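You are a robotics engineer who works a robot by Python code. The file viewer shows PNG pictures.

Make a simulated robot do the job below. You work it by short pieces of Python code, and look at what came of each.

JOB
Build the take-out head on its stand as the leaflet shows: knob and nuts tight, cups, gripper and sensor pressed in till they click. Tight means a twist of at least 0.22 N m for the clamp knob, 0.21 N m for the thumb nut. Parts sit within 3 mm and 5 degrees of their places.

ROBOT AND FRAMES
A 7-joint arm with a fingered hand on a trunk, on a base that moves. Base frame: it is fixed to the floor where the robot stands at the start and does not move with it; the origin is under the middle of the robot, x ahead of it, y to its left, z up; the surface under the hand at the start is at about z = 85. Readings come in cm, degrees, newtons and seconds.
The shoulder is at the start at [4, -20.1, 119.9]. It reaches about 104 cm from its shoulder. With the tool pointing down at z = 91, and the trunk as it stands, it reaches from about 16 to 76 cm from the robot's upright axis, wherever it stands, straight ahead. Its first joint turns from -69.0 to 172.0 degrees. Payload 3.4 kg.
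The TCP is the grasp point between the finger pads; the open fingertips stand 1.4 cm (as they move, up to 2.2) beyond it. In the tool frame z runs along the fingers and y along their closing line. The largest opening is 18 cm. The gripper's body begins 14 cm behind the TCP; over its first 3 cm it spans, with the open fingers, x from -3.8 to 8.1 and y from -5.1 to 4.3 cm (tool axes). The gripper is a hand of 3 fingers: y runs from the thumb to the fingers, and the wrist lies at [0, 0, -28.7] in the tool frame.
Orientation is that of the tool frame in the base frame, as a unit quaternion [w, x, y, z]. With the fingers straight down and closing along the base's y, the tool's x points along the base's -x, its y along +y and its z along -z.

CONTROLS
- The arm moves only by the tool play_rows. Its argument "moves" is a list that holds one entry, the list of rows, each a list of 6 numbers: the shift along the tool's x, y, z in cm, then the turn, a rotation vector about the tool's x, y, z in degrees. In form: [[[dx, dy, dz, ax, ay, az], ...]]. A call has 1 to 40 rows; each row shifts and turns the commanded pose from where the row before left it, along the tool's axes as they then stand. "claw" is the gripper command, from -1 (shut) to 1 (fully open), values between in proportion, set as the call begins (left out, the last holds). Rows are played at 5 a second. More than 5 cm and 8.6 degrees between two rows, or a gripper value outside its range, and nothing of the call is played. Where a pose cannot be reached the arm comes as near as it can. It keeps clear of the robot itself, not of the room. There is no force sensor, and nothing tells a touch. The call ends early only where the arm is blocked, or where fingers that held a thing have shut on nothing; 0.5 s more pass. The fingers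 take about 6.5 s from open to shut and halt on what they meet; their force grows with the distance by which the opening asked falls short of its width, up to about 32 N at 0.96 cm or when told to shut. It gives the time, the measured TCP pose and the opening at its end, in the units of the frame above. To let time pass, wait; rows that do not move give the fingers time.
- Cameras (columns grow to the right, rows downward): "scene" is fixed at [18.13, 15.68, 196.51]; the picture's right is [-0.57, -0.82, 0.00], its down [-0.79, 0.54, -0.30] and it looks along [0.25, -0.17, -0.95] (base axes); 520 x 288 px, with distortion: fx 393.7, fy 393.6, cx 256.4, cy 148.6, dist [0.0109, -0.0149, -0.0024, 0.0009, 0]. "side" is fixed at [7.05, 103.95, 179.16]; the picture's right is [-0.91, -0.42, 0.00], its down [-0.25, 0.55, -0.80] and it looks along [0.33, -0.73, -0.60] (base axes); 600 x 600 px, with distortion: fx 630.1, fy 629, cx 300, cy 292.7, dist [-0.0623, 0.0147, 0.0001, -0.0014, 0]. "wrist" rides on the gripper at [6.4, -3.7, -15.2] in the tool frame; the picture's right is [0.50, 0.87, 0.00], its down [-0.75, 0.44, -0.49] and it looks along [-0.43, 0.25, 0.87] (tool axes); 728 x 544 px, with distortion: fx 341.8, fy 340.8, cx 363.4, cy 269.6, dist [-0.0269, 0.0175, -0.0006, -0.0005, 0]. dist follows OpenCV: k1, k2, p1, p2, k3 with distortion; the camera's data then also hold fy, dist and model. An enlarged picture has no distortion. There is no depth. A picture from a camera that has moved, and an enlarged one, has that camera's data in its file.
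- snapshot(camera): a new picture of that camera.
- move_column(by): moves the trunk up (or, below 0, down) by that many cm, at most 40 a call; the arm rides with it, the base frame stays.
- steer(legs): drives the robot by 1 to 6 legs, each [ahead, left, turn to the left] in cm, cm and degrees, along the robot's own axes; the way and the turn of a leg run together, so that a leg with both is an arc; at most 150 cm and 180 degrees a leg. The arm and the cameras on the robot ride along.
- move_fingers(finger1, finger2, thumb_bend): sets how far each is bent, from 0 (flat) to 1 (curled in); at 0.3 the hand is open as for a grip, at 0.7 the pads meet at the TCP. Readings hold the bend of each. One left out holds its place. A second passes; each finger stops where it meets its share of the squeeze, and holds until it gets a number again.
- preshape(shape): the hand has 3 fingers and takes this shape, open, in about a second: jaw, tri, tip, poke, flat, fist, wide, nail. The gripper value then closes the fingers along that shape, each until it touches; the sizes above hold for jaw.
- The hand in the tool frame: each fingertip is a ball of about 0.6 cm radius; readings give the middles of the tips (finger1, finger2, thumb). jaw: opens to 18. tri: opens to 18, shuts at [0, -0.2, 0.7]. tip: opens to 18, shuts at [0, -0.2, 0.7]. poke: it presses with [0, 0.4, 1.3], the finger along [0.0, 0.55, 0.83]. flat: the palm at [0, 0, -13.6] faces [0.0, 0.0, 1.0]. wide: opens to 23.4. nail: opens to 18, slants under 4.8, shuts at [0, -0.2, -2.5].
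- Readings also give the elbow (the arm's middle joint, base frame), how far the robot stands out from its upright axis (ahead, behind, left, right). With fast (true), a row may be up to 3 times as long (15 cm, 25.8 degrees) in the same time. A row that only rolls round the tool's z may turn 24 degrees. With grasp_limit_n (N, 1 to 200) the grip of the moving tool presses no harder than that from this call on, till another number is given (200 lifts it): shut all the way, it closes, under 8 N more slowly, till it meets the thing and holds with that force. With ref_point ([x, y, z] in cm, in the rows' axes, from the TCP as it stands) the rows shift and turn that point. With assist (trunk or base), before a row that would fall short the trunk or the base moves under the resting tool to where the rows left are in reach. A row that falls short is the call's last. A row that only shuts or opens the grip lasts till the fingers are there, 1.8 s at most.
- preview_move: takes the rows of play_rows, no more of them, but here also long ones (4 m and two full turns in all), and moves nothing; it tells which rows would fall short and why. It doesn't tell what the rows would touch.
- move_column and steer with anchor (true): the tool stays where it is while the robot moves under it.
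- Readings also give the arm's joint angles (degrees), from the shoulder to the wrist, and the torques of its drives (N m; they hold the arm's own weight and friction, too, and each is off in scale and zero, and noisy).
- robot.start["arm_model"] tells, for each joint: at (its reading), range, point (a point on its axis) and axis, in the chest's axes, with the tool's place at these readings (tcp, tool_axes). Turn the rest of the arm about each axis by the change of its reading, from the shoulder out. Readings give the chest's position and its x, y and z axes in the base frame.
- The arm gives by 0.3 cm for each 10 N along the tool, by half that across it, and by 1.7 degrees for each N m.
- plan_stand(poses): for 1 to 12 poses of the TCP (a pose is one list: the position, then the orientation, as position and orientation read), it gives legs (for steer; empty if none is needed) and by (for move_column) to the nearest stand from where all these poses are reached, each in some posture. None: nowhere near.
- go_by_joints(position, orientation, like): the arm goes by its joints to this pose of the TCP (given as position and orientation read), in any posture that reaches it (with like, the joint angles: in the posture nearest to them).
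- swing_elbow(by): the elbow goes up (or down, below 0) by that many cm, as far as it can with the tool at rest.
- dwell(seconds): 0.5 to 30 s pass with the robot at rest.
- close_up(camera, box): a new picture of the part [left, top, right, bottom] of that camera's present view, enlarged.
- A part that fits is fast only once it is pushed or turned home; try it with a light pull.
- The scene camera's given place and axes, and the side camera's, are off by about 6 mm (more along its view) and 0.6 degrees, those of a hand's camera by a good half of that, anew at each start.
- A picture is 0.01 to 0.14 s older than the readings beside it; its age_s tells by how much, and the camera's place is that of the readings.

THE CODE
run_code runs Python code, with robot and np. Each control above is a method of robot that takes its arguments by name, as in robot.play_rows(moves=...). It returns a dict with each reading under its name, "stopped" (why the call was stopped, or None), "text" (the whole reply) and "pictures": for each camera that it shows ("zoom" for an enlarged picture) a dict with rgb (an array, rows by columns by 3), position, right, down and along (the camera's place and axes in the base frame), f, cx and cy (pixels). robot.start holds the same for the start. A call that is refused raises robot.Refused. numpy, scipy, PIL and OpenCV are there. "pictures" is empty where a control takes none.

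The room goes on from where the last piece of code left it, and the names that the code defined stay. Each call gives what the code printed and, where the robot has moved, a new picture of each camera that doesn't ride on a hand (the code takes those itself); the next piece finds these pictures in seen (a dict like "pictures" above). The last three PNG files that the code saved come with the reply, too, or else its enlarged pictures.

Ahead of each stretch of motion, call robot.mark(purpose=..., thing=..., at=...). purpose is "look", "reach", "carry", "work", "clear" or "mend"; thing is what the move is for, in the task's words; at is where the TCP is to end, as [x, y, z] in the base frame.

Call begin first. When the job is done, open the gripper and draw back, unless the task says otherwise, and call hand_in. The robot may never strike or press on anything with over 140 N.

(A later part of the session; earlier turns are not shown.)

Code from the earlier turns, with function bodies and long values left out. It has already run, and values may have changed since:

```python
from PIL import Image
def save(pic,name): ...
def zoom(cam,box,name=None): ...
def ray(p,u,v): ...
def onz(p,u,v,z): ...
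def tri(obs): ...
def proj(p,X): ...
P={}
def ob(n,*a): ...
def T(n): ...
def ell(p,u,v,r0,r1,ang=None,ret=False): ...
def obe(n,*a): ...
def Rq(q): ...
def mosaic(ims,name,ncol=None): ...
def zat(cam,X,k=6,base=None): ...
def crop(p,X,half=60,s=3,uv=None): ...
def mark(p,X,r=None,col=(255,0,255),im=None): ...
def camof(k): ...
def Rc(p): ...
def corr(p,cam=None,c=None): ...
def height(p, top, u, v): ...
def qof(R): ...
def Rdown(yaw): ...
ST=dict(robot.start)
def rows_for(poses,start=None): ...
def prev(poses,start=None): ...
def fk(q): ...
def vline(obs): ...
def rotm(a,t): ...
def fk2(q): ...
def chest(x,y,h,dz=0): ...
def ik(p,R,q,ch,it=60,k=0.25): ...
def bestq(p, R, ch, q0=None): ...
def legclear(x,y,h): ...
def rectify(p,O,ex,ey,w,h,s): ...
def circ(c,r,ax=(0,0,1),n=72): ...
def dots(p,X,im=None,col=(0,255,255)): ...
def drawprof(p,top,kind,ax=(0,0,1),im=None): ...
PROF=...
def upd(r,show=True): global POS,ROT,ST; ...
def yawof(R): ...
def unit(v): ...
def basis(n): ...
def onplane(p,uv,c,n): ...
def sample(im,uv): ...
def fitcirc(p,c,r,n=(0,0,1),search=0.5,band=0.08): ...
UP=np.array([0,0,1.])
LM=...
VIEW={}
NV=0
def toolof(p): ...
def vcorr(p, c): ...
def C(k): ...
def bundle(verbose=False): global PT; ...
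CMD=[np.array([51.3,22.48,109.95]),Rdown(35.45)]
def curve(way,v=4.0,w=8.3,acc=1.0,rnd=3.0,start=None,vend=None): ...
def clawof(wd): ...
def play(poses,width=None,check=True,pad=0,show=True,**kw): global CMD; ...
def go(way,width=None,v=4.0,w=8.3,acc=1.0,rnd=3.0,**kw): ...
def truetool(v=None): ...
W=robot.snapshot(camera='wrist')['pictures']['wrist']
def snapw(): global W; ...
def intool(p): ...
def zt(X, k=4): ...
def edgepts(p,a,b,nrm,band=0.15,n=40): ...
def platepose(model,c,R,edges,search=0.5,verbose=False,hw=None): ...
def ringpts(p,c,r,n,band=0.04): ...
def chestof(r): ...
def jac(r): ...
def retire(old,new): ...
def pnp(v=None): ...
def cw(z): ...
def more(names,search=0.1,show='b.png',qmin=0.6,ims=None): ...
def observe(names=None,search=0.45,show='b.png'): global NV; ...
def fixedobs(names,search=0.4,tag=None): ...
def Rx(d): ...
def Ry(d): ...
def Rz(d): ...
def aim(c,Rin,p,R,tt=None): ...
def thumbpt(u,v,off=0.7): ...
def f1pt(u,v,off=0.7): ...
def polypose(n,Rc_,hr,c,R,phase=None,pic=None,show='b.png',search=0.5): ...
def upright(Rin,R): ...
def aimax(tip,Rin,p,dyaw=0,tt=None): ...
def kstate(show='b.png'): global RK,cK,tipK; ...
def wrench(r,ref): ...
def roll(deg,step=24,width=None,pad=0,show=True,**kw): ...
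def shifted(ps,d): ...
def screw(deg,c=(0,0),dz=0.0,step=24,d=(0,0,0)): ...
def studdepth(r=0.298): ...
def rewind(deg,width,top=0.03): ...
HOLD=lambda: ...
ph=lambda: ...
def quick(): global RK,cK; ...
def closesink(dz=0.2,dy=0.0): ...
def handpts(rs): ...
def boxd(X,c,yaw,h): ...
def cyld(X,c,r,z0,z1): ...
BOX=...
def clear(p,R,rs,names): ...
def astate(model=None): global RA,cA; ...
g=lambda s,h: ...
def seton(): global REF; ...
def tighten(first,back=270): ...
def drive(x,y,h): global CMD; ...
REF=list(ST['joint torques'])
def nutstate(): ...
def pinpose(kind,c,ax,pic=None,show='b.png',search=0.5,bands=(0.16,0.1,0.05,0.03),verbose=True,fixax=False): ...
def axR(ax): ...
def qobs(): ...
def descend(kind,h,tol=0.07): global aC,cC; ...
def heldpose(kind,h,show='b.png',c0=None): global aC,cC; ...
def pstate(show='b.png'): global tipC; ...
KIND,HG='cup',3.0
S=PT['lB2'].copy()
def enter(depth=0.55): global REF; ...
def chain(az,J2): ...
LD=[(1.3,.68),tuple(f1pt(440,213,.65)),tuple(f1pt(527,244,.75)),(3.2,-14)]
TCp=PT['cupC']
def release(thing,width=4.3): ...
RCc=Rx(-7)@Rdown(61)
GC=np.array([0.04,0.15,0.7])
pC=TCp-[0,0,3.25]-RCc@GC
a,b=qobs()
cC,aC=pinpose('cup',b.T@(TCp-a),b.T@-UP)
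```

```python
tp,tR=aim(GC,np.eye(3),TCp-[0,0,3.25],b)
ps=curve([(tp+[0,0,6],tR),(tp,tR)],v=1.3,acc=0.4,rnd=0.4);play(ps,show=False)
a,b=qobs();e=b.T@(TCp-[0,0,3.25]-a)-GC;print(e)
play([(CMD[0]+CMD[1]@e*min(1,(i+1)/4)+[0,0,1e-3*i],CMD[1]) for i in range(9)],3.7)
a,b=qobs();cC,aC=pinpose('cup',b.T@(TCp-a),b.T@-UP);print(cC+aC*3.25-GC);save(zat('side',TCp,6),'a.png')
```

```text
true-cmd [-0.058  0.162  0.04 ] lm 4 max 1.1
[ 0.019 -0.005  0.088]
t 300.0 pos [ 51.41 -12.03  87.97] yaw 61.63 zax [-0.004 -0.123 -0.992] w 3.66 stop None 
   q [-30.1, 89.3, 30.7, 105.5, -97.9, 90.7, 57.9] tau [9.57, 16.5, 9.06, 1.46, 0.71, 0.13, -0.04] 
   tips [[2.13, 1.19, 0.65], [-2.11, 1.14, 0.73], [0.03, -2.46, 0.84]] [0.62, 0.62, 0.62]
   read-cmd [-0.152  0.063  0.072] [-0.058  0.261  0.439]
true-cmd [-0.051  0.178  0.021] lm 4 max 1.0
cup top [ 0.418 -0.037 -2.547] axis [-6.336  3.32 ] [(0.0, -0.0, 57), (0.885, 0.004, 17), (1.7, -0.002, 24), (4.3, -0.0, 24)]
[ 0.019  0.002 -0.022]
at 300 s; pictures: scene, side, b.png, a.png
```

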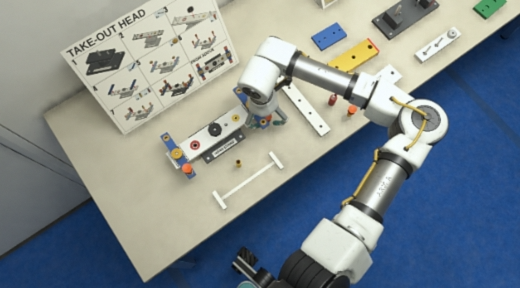

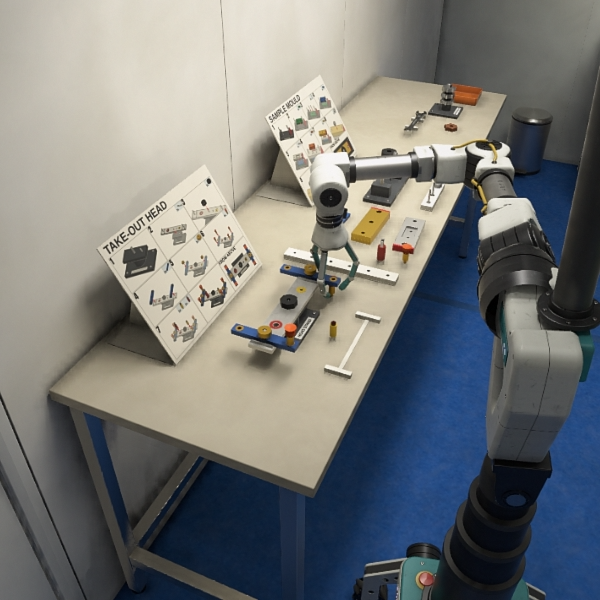

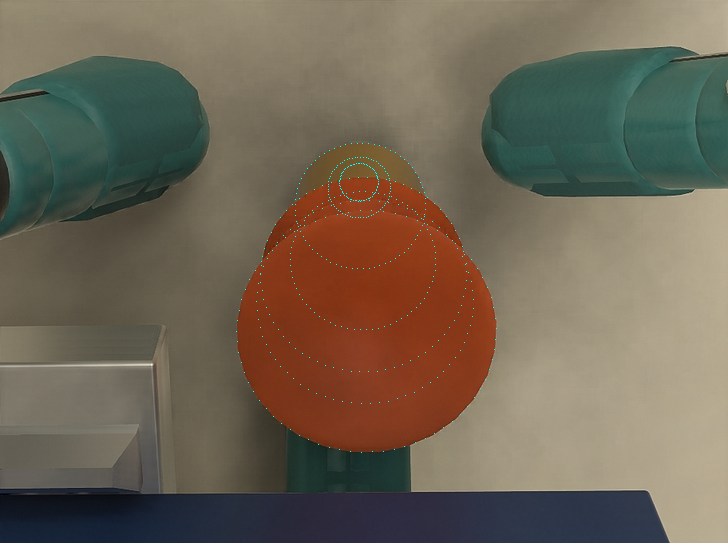

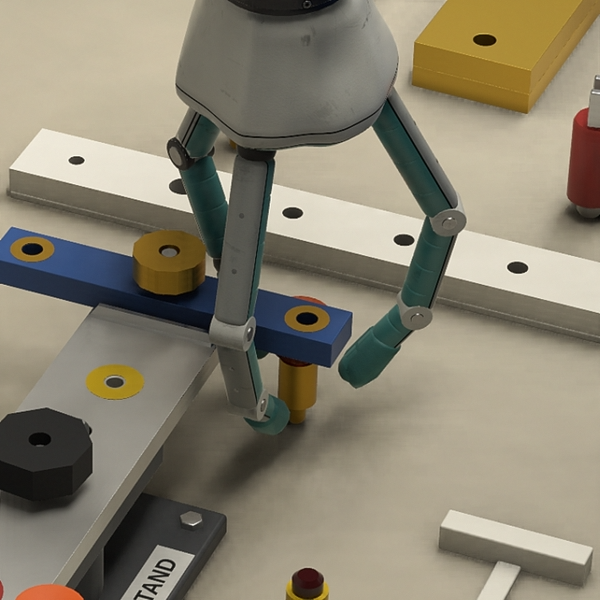

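```python
play(HOLD(),0,pad=1);LM.pop('cupC');KIND,HG='cup',3.25
heldpose('cup',3.25);a,b=qobs();print('top',a+b@cC,'tip',a+b@(cC+aC*5.4),np.degrees((b@aC)[:2]))
print([((np.array(t)-cC)@aC).round(2) for t in ST['fingertips']],[np.linalg.norm(np.cross(np.array(t)-cC,aC)).round(2) for t in ST['fingertips']]);save(W,'a.png')
```

```text
t 301.8 pos [ 51.41 -12.03  87.96] yaw 61.63 zax [-0.004 -0.123 -0.992] w 1.43 stop None 
   q [-30.1, 89.3, 30.7, 105.5, -97.9, 90.7, 57.9] tau [9.44, 16.34, 9.52, 1.46, 0.67, 0.15, -0.09] 
   tips [[1.01, 0.62, 0.58], [-1.13, 0.66, 0.54], [-0.04, -1.01, 0.58]] [0.68, 0.67, 0.67]
   read-cmd [-0.152  0.063  0.062] [-0.058  0.261  0.439]
cup top [ 0.067  0.022 -2.683] axis [-2.25   2.021] [(0.0, -0.001, 60), (0.885, 0.002, 24), (1.7, -0.002, 24), (4.3, -0.0, 19)]
true-cmd [-0.05   0.165  0.022] lm 4 max 1.0
top [ 51.469 -11.642  90.588] tip [ 51.387 -12.041  85.204] [-0.873 -4.237]
[np.float64(3.24), np.float64(3.29), np.float64(3.23)] [np.float64(1.17), np.float64(1.19), np.float64(1.15)]
at 302 s; pictures: scene, side, b.png, a.png
```

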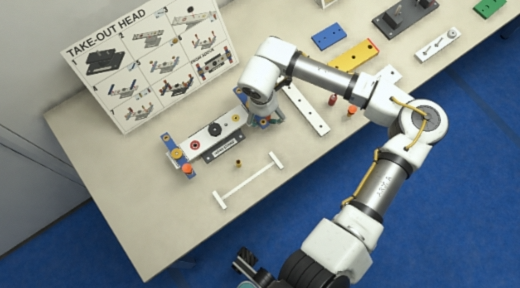

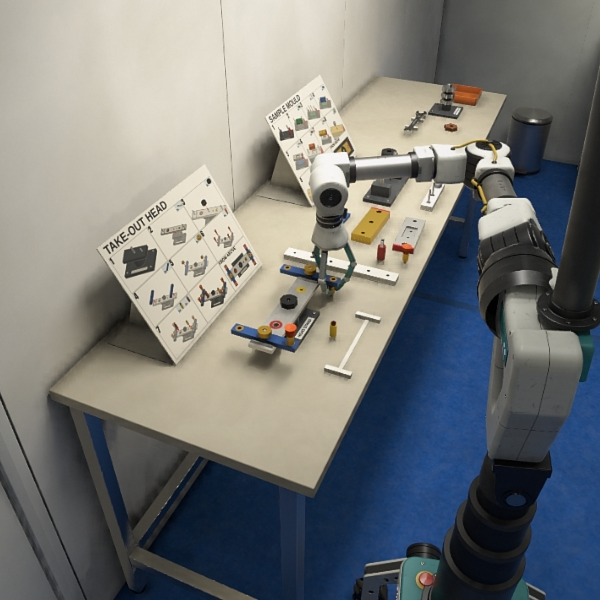

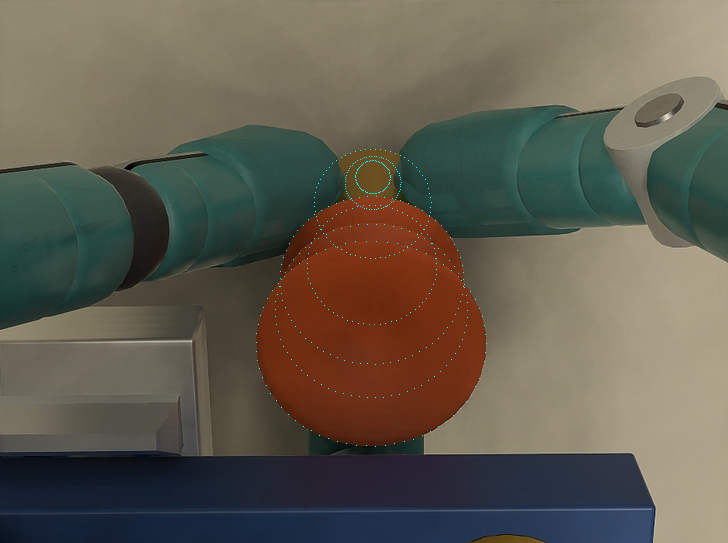

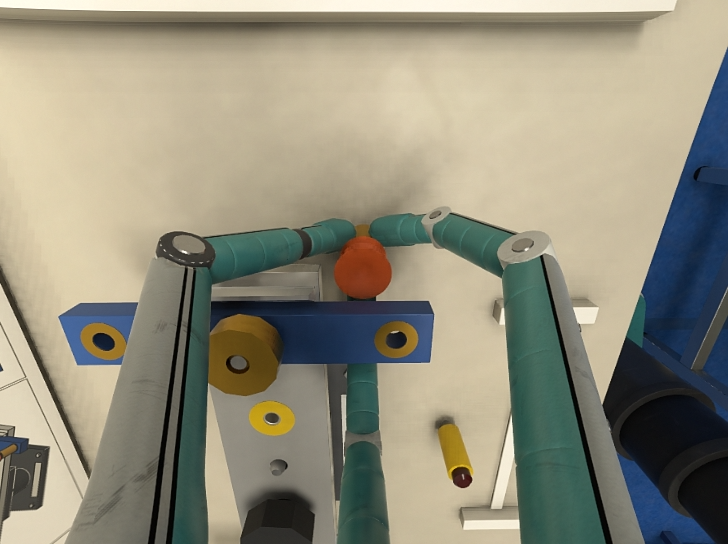

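```python
S=PT['lA2'].copy();tipC=cC+aC*5.4
robot.mark(purpose='carry',thing='cup',at=list(map(float,S+[0,0,1.6])))
tp,tR=aimax(tipC,axR(aC),S+[0.1,0,1.3],dyaw=25)
q0=CMD[0].copy()
ps=curve([(q0+[-0.3,0,0.22],CMD[1]),(q0+[-6.3,-0.1,0.25],CMD[1]),(q0+[-6.3,-0.5,9.5],Rx(-3)@Rdown(61)),(np.array([54,-1,99.3]),Rdown(75)),(tp+[-0.3,-1,2.2],tR),(tp,tR)],v=2.2,acc=0.35,rnd=1.6)
CP=np.vstack([circ(cC+aC*h,r,aC,24) for h,r in PROF['cup']]);FP=np.vstack([chain(az,LD) for az in(30,150,270)])
print(len(ps),[(round(float(min(boxd(FP@R.T+p,*BOX[n]).min() for n in('armR','beam','armL'))-0.7),1),round(float(min(boxd(CP@R.T+p,*BOX[n]).min() for n in('armR','beam','armL'))),1)) for p,R in shifted(ps,a-CMD[0])])
play(ps);pstate();save(W,'a.png')
```

```text
28 [(0.5, 0.5), (0.4, 0.4), (0.4, 0.3), (0.4, 0.3), (1.4, 0.9), (2.2, 2.3), (2.2, 2.6), (2.6, 3.0), (3.6, 3.6), (4.4, 3.7), (4.2, 3.1), (4.5, 3.1), (4.9, 3.8), (5.6, 5.0), (6.5, 5.2), (6.8, 5.4), (6.8, 5.4), (6.7, 5.3), (6.6, 5.2), (6.5, 5.1), (6.3, 5.0), (5.7, 5.0), (5.0, 4.1), (4.8, 3.5), (4.1, 2.9), (3.4, 2.1), (2.8, 1.5), (2.6, 1.3)]
t 308.0 pos [61.48 15.64 96.23] yaw 86.23 zax [ 0.036 -0.035 -0.999] w 1.46 stop None 
   q [-53.6, 132.6, 50.2, 92.6, -71.8, 75.8, 53.6] tau [21.68, 5.23, 8.71, -1.81, 0.66, -0.02, -0.02] 
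   tips [[1.09, 0.77, 0.61], [-1.09, 0.65, 0.59], [0.0, -0.89, 0.53]] [0.68, 0.67, 0.67]
   read-cmd [-0.243  0.123 -0.063] [0.182 0.057 0.234]
true-cmd [-0.174  0.265 -0.085] lm 2 max 0.5
cup top [ 0.072  0.16  -2.69 ] axis [-2.297  0.669] [(0.0, -0.0, 60), (0.885, 0.003, 24), (1.7, -0.001, 24), (4.3, -0.0, 19)]
   tip-socket [-0.028  0.12   1.198] tilt [1.493 0.337] w 1.46
at 308 s; pictures: scene, side, b.png, a.png
```

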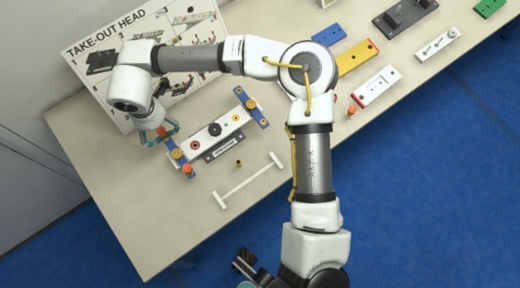

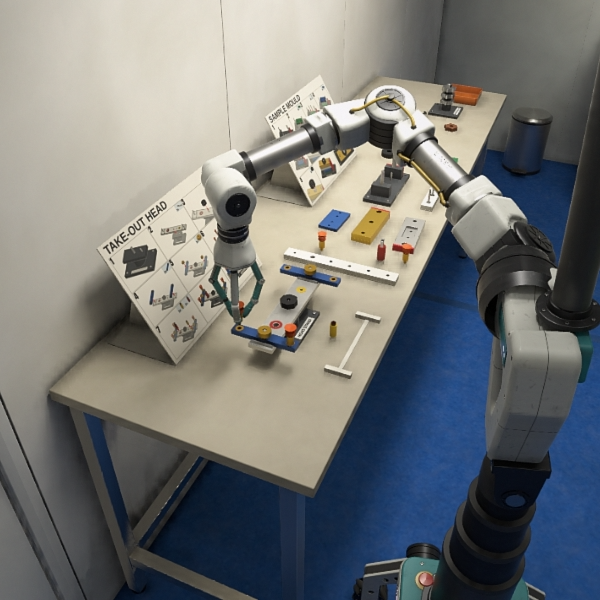

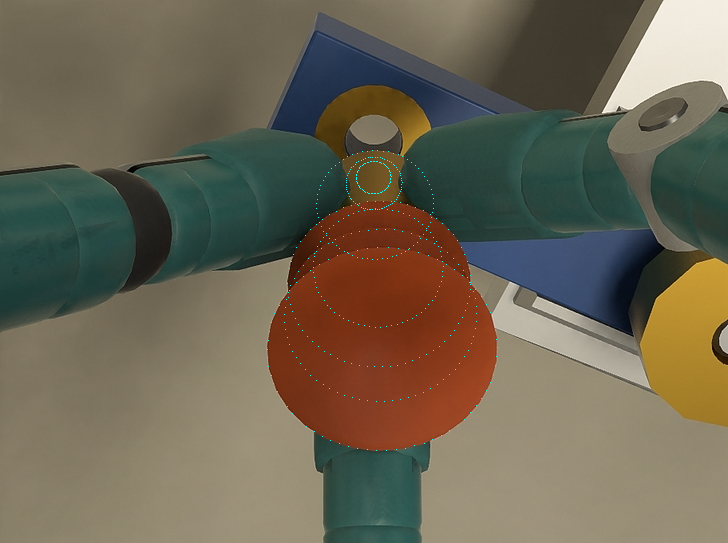

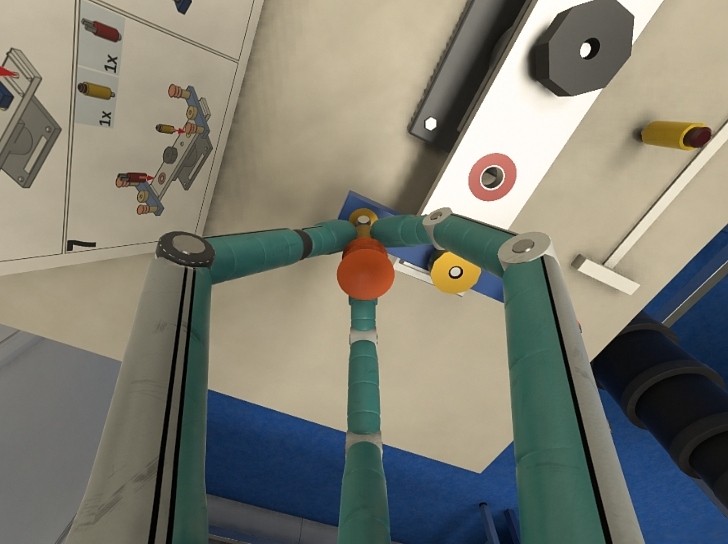

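```python
def home(e,seat,thing):
    assert e[2]<-0.35
    robot.mark(purpose='work',thing=thing,at=list(map(float,CMD[0]+[0,0,seat-e[2]])))
    D=seat-e[2]-0.6;n=6
    play([(CMD[0]+[0,0,D*(i+1)/n],CMD[1]) for i in range(n)],show=False);e1=pstate();print('press F',wrench(ST,REF))
    assert e1[2]<seat+0.12
    play([(CMD[0]+[0,0,0.24*j],CMD[1]) for j in (1,2,3)],show=False);e2=pstate();print('pull F',wrench(ST,REF))
    save(zat('side',S+[0,0,2],6),'a.png');return e1,e2
KIND='cupin';e=enter();home(e,-1.13,'cup')
```

```text
true-cmd [-0.17   0.223 -0.103] lm 1 max 0.1
cupin top [ 0.073  0.142 -2.693] axis [-2.259  0.896] [(0.0, -0.0, 60), (0.88, 0.005, 22), (1.7, -0.001, 25)]
   tip-socket [-0.015 -0.067  0.205] tilt [-0.54  -0.469] w 1.45
true-cmd [-0.228  0.261 -0.085] lm 1 max 0.0
cupin top [ 0.071  0.155 -2.693] axis [-2.204  0.615] [(0.0, -0.001, 60), (0.88, 0.004, 21), (1.7, -0.001, 25)]
   tip-socket [-0.044  0.026 -0.532] tilt [-0.174 -0.42 ] w 1.45
F [-0.006 -0.052 -0.131]
true-cmd [-0.208  0.262  0.411] lm 1 max 0.1
cupin top [ 0.12   0.14  -2.801] axis [-2.61   0.539] [(0.0, -0.001, 60), (0.88, 0.004, 24), (1.7, -0.001, 25)]
   tip-socket [ 0.006  0.02  -1.125] tilt [ 0.121 -0.006] w 1.4
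press F [ -0.224   2.168 -12.363]
true-cmd [-0.171  0.232 -0.173] lm 1 max 0.2
cupin top [ 0.107  0.145 -2.726] axis [-2.706  0.423] [(0.0, -0.001, 60), (0.88, 0.006, 21), (1.7, -0.001, 25)]
   tip-socket [ 0.042  0.012 -1.063] tilt [0.052 0.158] w 1.4
pull F [-0.657  0.469 -0.594]
at 313 s; pictures: scene, side, b.png, a.png
```

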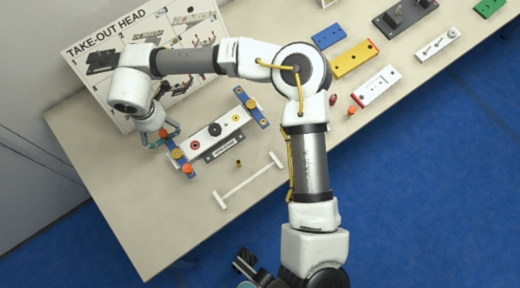

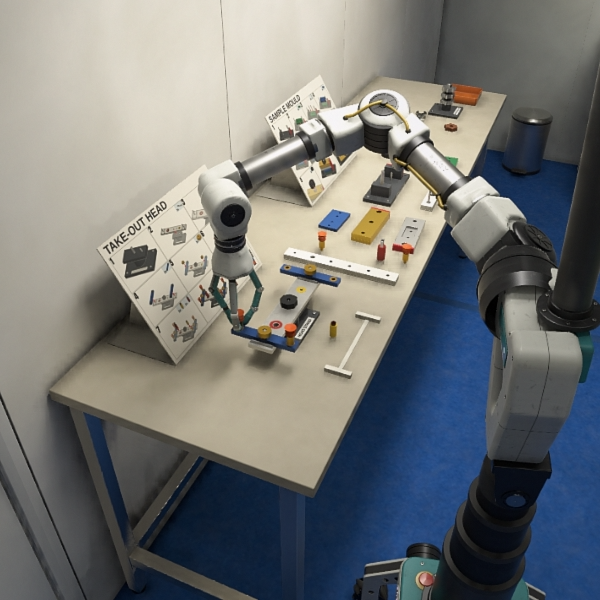

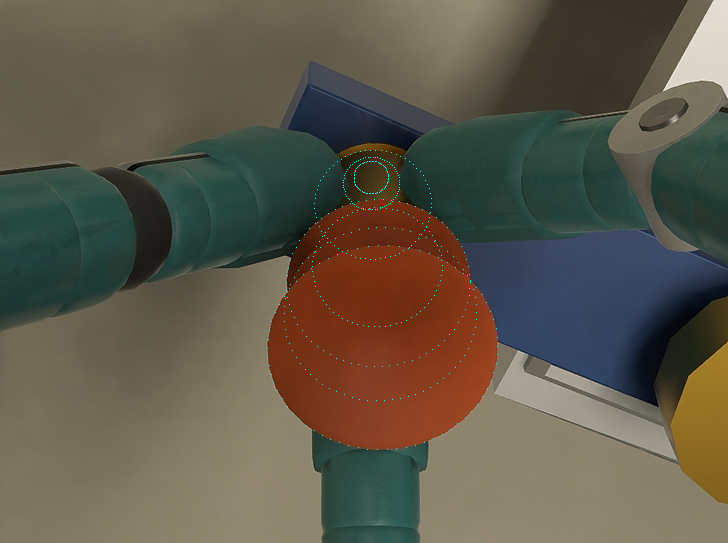

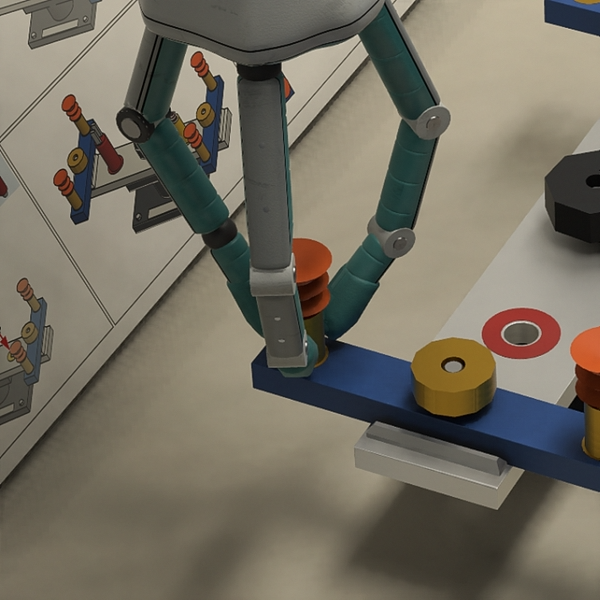

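```python
LM['studL2']=(.3,UP);LM['studR2']=(.3,UP)
PT['knobT']=PT['stud_top']+[0,0,0.5];LM['knobT']=(.433,UP);fixedobs(['knobT'],0.2)
e=pstate();c0=fitcirc(corr(zat('side',S+[0,0,4.27])),S+[0,0,4.27],1.25,UP,0.2,0.12)
play([(CMD[0]+[0,0,0.125*j],CMD[1]) for j in (1,2)],show=False);e=pstate();print('pull F',wrench(ST,REF))
print(c0,fitcirc(corr(zat('side',S+[0,0,4.27])),S+[0,0,4.27],1.25,UP,0.2,0.12))
```

```text
knobT side [ 0.02  -0.013  0.   ] 0.427 0.79 True
knobT scene [ 0.033 -0.003  0.   ] 0.424 0.57 True
true-cmd [-0.157  0.221 -0.153] lm 3 max 0.4
cupin top [ 0.108  0.145 -2.727] axis [-2.715  0.428] [(0.0, -0.001, 60), (0.88, 0.005, 20), (1.7, -0.001, 25)]
   tip-socket [ 0.056  0.    -1.043] tilt [0.056 0.119] w 1.4
true-cmd [-0.147  0.22  -0.361] lm 3 max 0.4
cupin top [ 0.089  0.166 -2.667] axis [-2.738  0.417] [(0.0, -0.0, 60), (0.88, 0.003, 23), (1.7, -0.001, 25)]
   tip-socket [ 0.045  0.011 -1.061] tilt [0.007 0.005] w 1.39
pull F [ 0.282 -0.711  5.824]
(array([61.506, 15.722, 96.566]), np.float64(1.2611237428251834), np.float64(0.4305555555555556)) (array([61.51 , 15.72 , 96.566]), np.float64(1.264324301101797), np.float64(0.4722222222222222))
at 313 s; pictures: scene, side, b.png
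```

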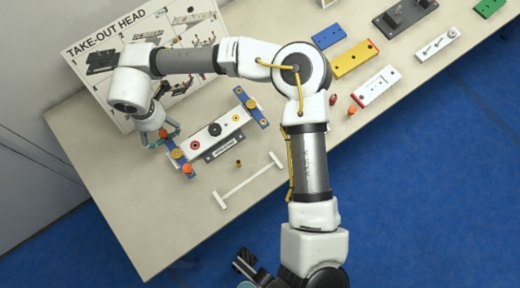

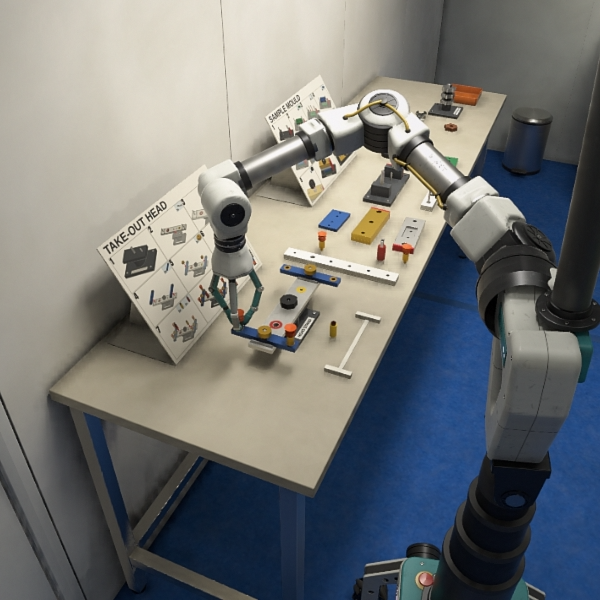

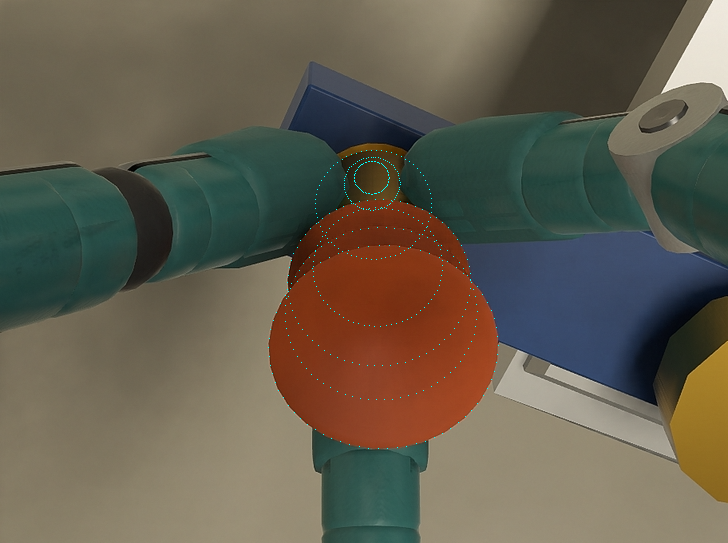

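```python
def home(e,seat,thing):
    assert e[2]<-0.35
    robot.mark(purpose='work',thing=thing,at=list(map(float,CMD[0]+[0,0,seat-e[2]])))
    D=seat-e[2]-0.55;n=6
    play([(CMD[0]+[0,0,D*(i+1)/n],CMD[1]) for i in range(n)],show=False);e1=pstate();print('press F',wrench(ST,REF))
    assert e1[2]<seat+0.12
    play([(CMD[0]+[0,0,0.225*j],CMD[1]) for j in (1,2,3,4)],show=False);e2=pstate();print('pull F',wrench(ST,REF))
    save(zat('side',S+[0,0,2],6),'a.png');return e1,e2
a,b=truetool();PT['cupC2']=a+b@cC;LM['cupC2']=(1.25,UP);LM.pop('lA2')
release('cup')
TA=PT['cupA'];GC=np.array([0.04,0.13,0.7]);robot.mark(purpose='reach',thing='cup',at=list(map(float,TA-[0,0,2.3])))
go([(CMD[0]+[0,-3,1],CMD[1]),(TA+[0,2,9.5],Rdown(75)),(TA+[0,-0.15,2.8],Rdown(75))],v=4,acc=0.8,rnd=2.5)
a,b=qobs();print(b.T@(TA-a));cC,aC=pinpose('cup',b.T@(TA-a),b.T@-UP)
e=descend('cup',3.0,0.09);assert np.hypot(*e[:2])<0.11
play(HOLD(),0,pad=1);LM.pop('cupA');KIND,HG='cup',3.0;heldpose('cup',3.0);save(W,'a.png')
```

```text
t 320.8 pos [ 61.87 -30.12  93.39] yaw 75.21 zax [ 0.002 -0.003 -1.   ] w 4.37 stop None 
   q [-42.3, 98.3, 40.4, 60.2, -82.5, 87.4, 4.5] tau [12.41, 16.82, 8.3, 0.55, 0.7, 0.13, -0.02] 
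   tips [[2.35, 1.43, 0.72], [-2.36, 1.35, 0.69], [0.0, -2.69, 0.7]] [0.61, 0.6, 0.6]
   read-cmd [0.158 0.025 0.095] [-0.182 -0.14   0.207]
true-cmd [0.197 0.199 0.025] lm 9 max 2.0
[0.089 0.186 2.825]
cup top [0.102 0.178 2.803] axis [-0.151  0.121] [(0.0, 0.0, 60), (0.885, 0.001, 20), (1.7, -0.001, 24), (4.3, 0.0, 24)]
true-cmd [0.066 0.185 0.081] lm 6 max 0.8
cup top [ 0.007  0.007 -2.246] axis [-0.21 -0.04] [(0.0, -0.001, 60), (0.885, 0.005, 23), (1.7, -0.002, 24), (4.3, 0.0, 24)]
off [-0.044 -0.125  0.054]
true-cmd [0.105 0.181 0.091] lm 6 max 0.6
cup top [ 0.053  0.175 -2.26 ] axis [-0.188 -0.022] [(0.0, -0.0, 60), (0.885, 0.003, 23), (1.7, -0.002, 24), (4.3, 0.0, 24)]
off [0.003 0.044 0.04 ]
t 325.7 pos [ 61.89 -30.25  88.33] yaw 75.37 zax [ 0.  0. -1.] w 1.43 stop None 
   q [-47.8, 98.9, 37.1, 59.9, -78.1, 80.0, 3.9] tau [12.25, 15.58, 8.49, -0.39, 0.83, 0.07, -0.02] 
   tips [[1.31, 0.81, 0.69], [-0.82, 0.4, 0.72], [-0.03, -0.95, 0.63]] [0.66, 0.69, 0.67]
   read-cmd [ 0.101 -0.056  0.166] [-0.204 -0.102  0.368]
cup top [ 0.55   0.172 -2.324] axis [-4.134 -0.643] [(0.0, -0.0, 60), (0.885, 0.003, 24), (1.7, -0.001, 24), (4.3, 0.0, 24)]
at 326 s; pictures: scene, side, b.png, a.png
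```

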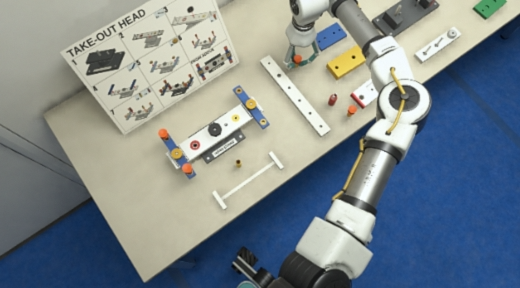

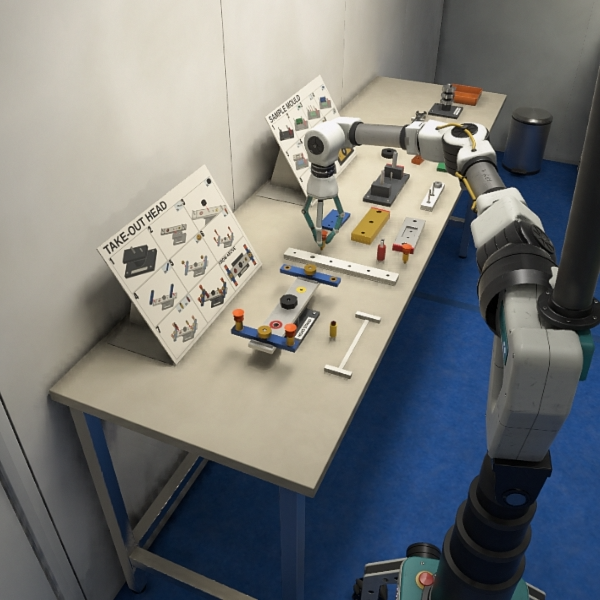

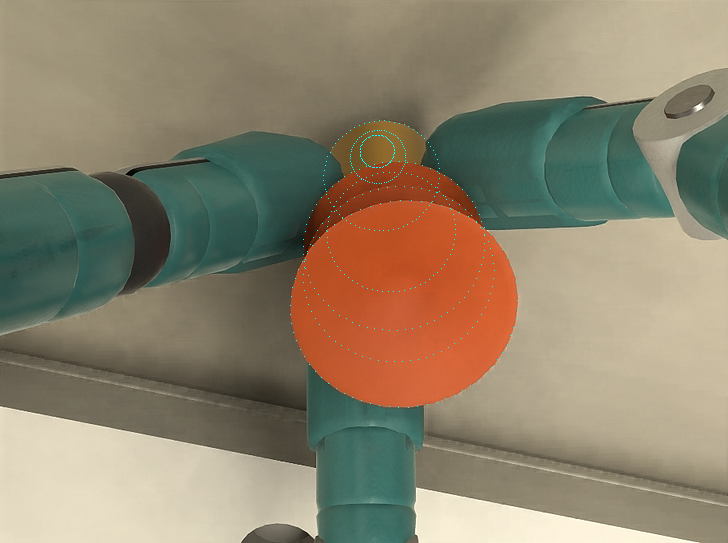

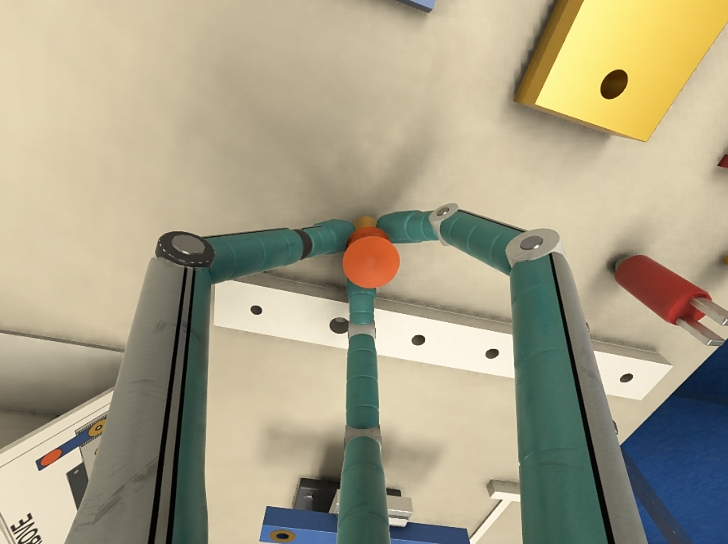

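```python
gtop=(PT['jawL']+PT['jawR'])/2;P[f'w{NV}_grip']=zat('wrist',gtop-[0,0,3],3.5,cw(W));VIEW[f'w{NV}_grip']=NV;GK=f'w{NV}_grip'
Image.fromarray(drawprof(C(GK),gtop,'grip')).save('c.png')
S=PT['rA2'].copy();tipC=cC+aC*5.4
robot.mark(purpose='carry',thing='cup',at=list(map(float,S+[0,0,1.9])))
tp,tR=aimax(tipC,axR(aC),S+[0.05,0,1.3],dyaw=12)
go([(CMD[0]+[0,0,6],CMD[1]),(tp+[0,-4,2.5],tR),(tp,tR)],v=3,acc=0.6,rnd=2.2,show=False)
pstate();KIND='cupin';e=enter();home(e,-1.13,'cup')
```

```text
true-cmd [ 0.011  0.247 -0.019] lm 11 max 1.5
cup top [ 0.539  0.11  -2.295] axis [-4.035  0.602] [(0.0, -0.0, 60), (0.885, 0.002, 23), (1.7, -0.002, 24), (4.3, 0.001, 22)]
   tip-socket [-0.119  0.081  1.16 ] tilt [-1.609  0.216] w 1.3
true-cmd [0.013 0.171 0.032] lm 9 max 1.0
cupin top [ 0.522  0.095 -2.301] axis [-3.821  0.731] [(0.0, -0.001, 60), (0.88, 0.003, 23), (1.7, -0.0, 25)]
   tip-socket [ 0.004 -0.087  0.277] tilt [-0.17  -0.357] w 1.31
true-cmd [-0.01   0.156  0.038] lm 8 max 1.4
cupin top [ 0.509  0.102 -2.305] axis [-3.771  0.495] [(0.0, -0.001, 58), (0.88, 0.004, 22), (1.7, -0.001, 25)]
   tip-socket [-0.009 -0.024 -0.541] tilt [ 0.023 -0.407] w 1.31
F [-0.341 -0.047  0.421]
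true-cmd [0.038 0.218 0.5  ] lm 8 max 1.0
cupin top [ 0.582  0.107 -2.455] axis [-4.156  0.788] [(0.0, -0.0, 60), (0.88, 0.002, 21), (1.7, -0.001, 25)]
   tip-socket [ 0.014  0.014 -1.064] tilt [-0.046 -0.036] w 1.46
press F [  0.925   2.03  -11.168]
true-cmd [ 0.035  0.159 -0.227] lm 8 max 1.0
cupin top [ 0.506  0.111 -2.286] axis [-4.002  0.726] [(0.0, -0.001, 60), (0.88, 0.004, 23), (1.7, -0.002, 25)]
   tip-socket [ 0.013  0.009 -1.065] tilt [-0.068 -0.079] w 1.3
pull F [ 0.402 -0.518  4.9  ]
at 335 s; pictures: scene, side, c.png, b.png, a.png
```

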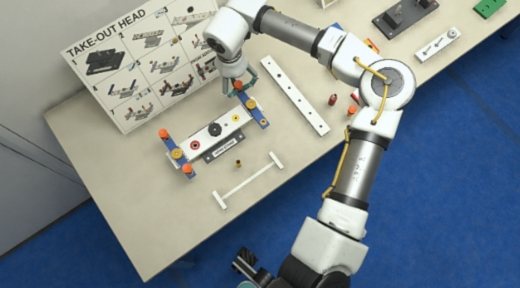

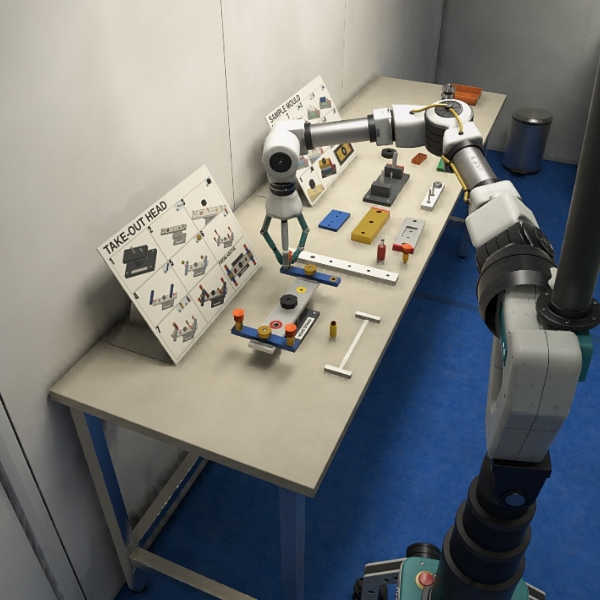

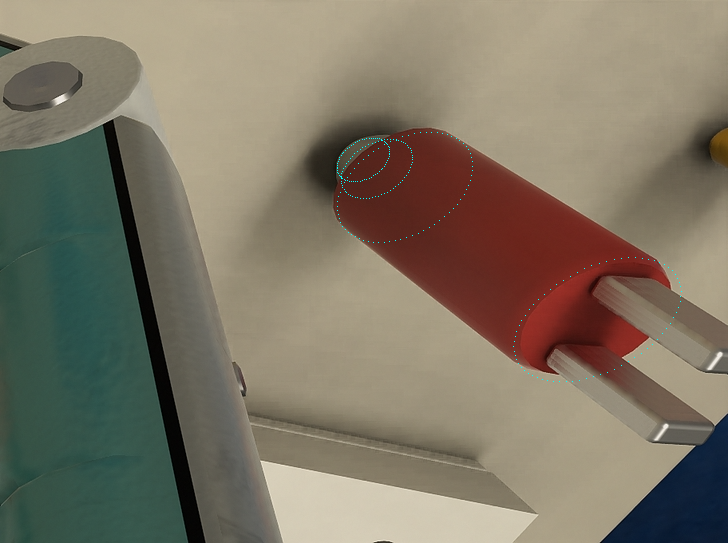

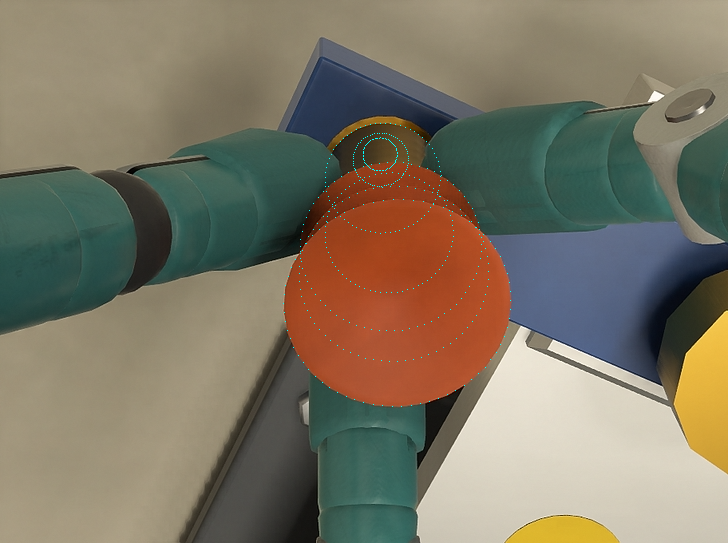

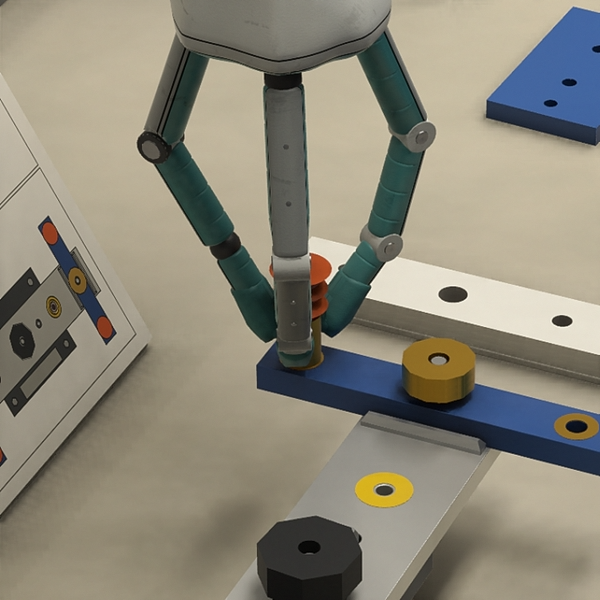

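```python
a,b=truetool();PT['cupA2']=a+b@cC;LM['cupA2']=(1.25,UP);LM.pop('rA2')
release('cup')
TB=PT['cupB'];GC=np.array([0.04,0.08,0.7]);robot.mark(purpose='reach',thing='cup',at=list(map(float,TB-[0,0,2.3])))
go([(CMD[0]+[-1.5,-2.5,0.5],CMD[1]),(TB+[1,1,7.5],Rdown(50)),(TB+[-0.1,-0.15,2.8],Rdown(48))],v=4,acc=0.8,rnd=2.5)
a,b=qobs();print(b.T@(TB-a),ST['elbow']);cC,aC=pinpose('cup',b.T@(TB-a),b.T@-UP)
e=descend('cup',3.0,0.1);assert np.hypot(*e[:2])<0.12
play(HOLD(),0,pad=1);LM.pop('cupB');KIND,HG='cup',3.0;heldpose('cup',3.0);save(W,'a.png')
```

```text
t 341.5 pos [ 38.99 -33.96  93.37] yaw 48.41 zax [-0.003 -0.003 -1.   ] w 4.29 stop None 
   q [-51.6, 60.6, 80.4, 93.5, -106.6, 111.4, 28.0] tau [-0.18, 13.79, 8.68, 3.38, 0.79, 0.09, -0.06] 
   tips [[2.42, 1.42, 0.7], [-2.44, 1.39, 0.69], [0.04, -2.82, 0.73]] [0.6, 0.61, 0.61]
   read-cmd [-0.03  -0.115  0.097] [-0.198  0.163  0.414]
true-cmd [0.117 0.112 0.075] lm 8 max 1.7
[-0.032  0.038  2.875] [5.78, -28.5, 110.46]
cup top [-0.009  0.023  2.807] axis [-0.282 -0.016] [(0.0, -0.0, 60), (0.885, 0.003, 19), (1.7, -0.0, 24), (4.3, 0.0, 24)]
true-cmd [0.076 0.063 0.141] lm 4 max 0.6
cup top [-0.023  0.086 -2.198] axis [-0.275  0.006] [(0.0, -0.001, 60), (0.885, 0.004, 24), (1.7, -0.003, 24), (4.3, 0.0, 24)]
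off [-0.077  0.007  0.102]
t 346.0 pos [ 39.13 -33.99  88.26] yaw 48.41 zax [-0.003 -0.003 -1.   ] w 1.14 stop None 
   q [-51.0, 58.3, 73.9, 93.3, -107.9, 105.2, 27.5] tau [-0.77, 13.64, 8.84, 3.67, 0.84, -0.01, -0.03] 
   tips [[1.08, 0.66, 0.67], [-1.13, 0.74, 0.72], [0.04, -0.8, 0.56]] [0.67, 0.67, 0.68]
   read-cmd [ 0.045 -0.133  0.094] [-0.41   0.366  0.414]
cup top [ 0.119  0.614 -2.287] axis [-1.876 -5.269] [(0.0, -0.001, 60), (0.885, 0.004, 24), (1.7, -0.001, 24), (4.3, -0.0, 20)]
at 346 s; pictures: scene, side, b.png, a.png
```

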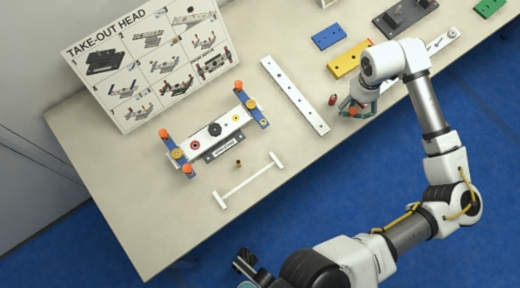

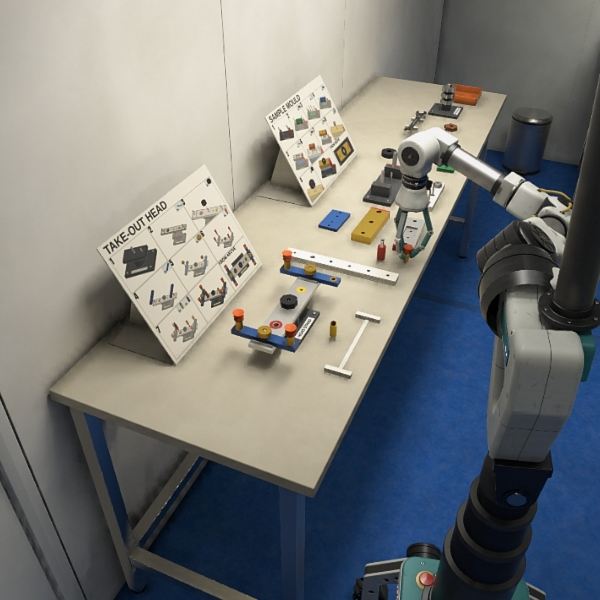

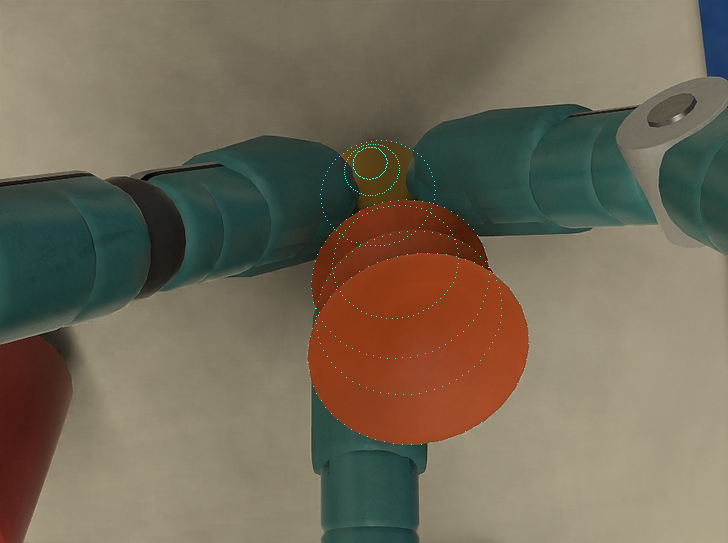

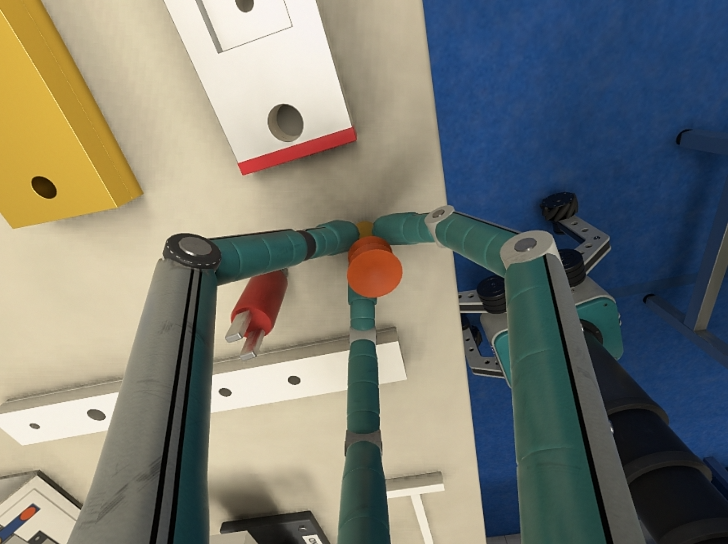

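```python
S=PT['rB2'].copy();tipC=cC+aC*5.4
robot.mark(purpose='carry',thing='cup',at=list(map(float,S+[0,0,1.9])))
tp,tR=aimax(tipC,axR(aC),S+[0.05,0,1.3],dyaw=0)
go([(CMD[0]+[0,0,9],CMD[1]),(tp+[-1.5,-3,2.5],tR),(tp,tR)],v=3,acc=0.6,rnd=2.2,show=False)
e=pstate()
```

```text
true-cmd [0.048 0.239 0.028] lm 7 max 2.1
cup top [ 0.113  0.598 -2.311] axis [-1.707 -4.854] [(0.0, -0.001, 58), (0.885, 0.005, 23), (1.7, -0.002, 24), (4.3, -0.001, 20)]
   tip-socket [0.017 0.189 1.207] tilt [-0.09   0.288] w 1.24
at 350 s; pictures: scene, side, b.png
```

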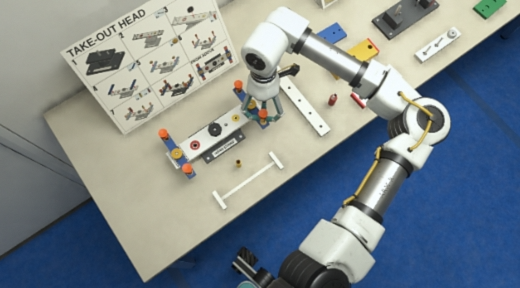

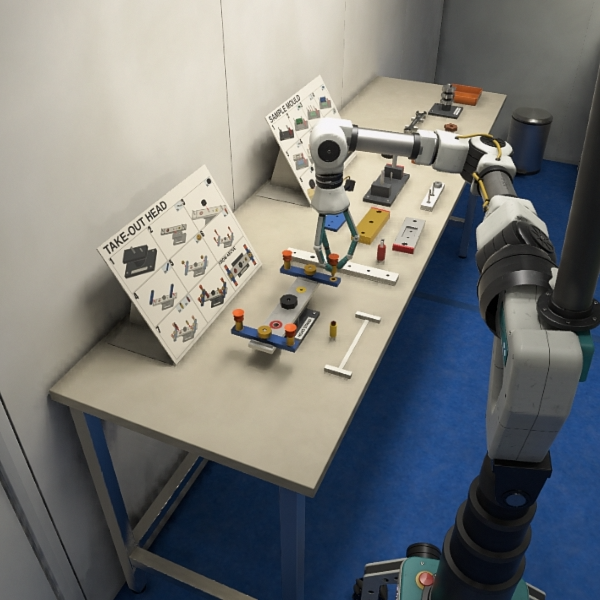

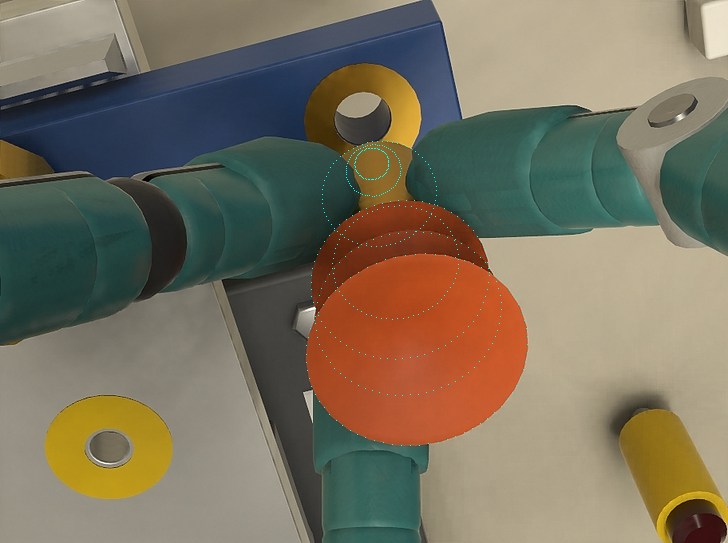

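```python
KIND='cupin';e=enter();home(e,-1.1,'cup')
```

```text
true-cmd [ 0.031  0.149 -0.155] lm 3 max 0.9
cupin top [ 0.107  0.538 -2.306] axis [-1.634 -3.761] [(0.0, -0.001, 60), (0.88, 0.004, 23), (1.7, -0.002, 25)]
   tip-socket [-0.055 -0.074  0.028] tilt [-0.956  0.435] w 1.1
true-cmd [ 0.042  0.183 -0.075] lm 4 max 1.5
cupin top [ 0.097  0.523 -2.298] axis [-1.439 -3.349] [(0.0, -0.001, 60), (0.88, 0.005, 24), (1.7, -0.001, 25)]
   tip-socket [-0.026  0.028 -0.479] tilt [-1.424  0.532] w 1.02
F [-0.21  -0.239  0.054]
true-cmd [0.029 0.199 0.375] lm 4 max 1.3
cupin top [ 0.14   0.603 -2.351] axis [-1.953 -4.632] [(0.0, -0.0, 60), (0.88, 0.005, 23), (1.7, -0.002, 25)]
   tip-socket [ 0.007  0.015 -1.142] tilt [0.002 0.001] w 1.05
press F [-0.17   0.979 -6.905]
true-cmd [ 0.     0.084 -0.276] lm 5 max 2.0
cupin top [ 0.122  0.626 -2.24 ] axis [-2.029 -4.839] [(0.0, -0.0, 60), (0.88, 0.005, 23), (1.7, -0.002, 25)]
   tip-socket [-0.02  -0.087 -1.004] tilt [ 0.159 -0.308] w 1.04
pull F [-0.837 -1.473  7.204]
at 355 s; pictures: scene, side, b.png, a.png
```

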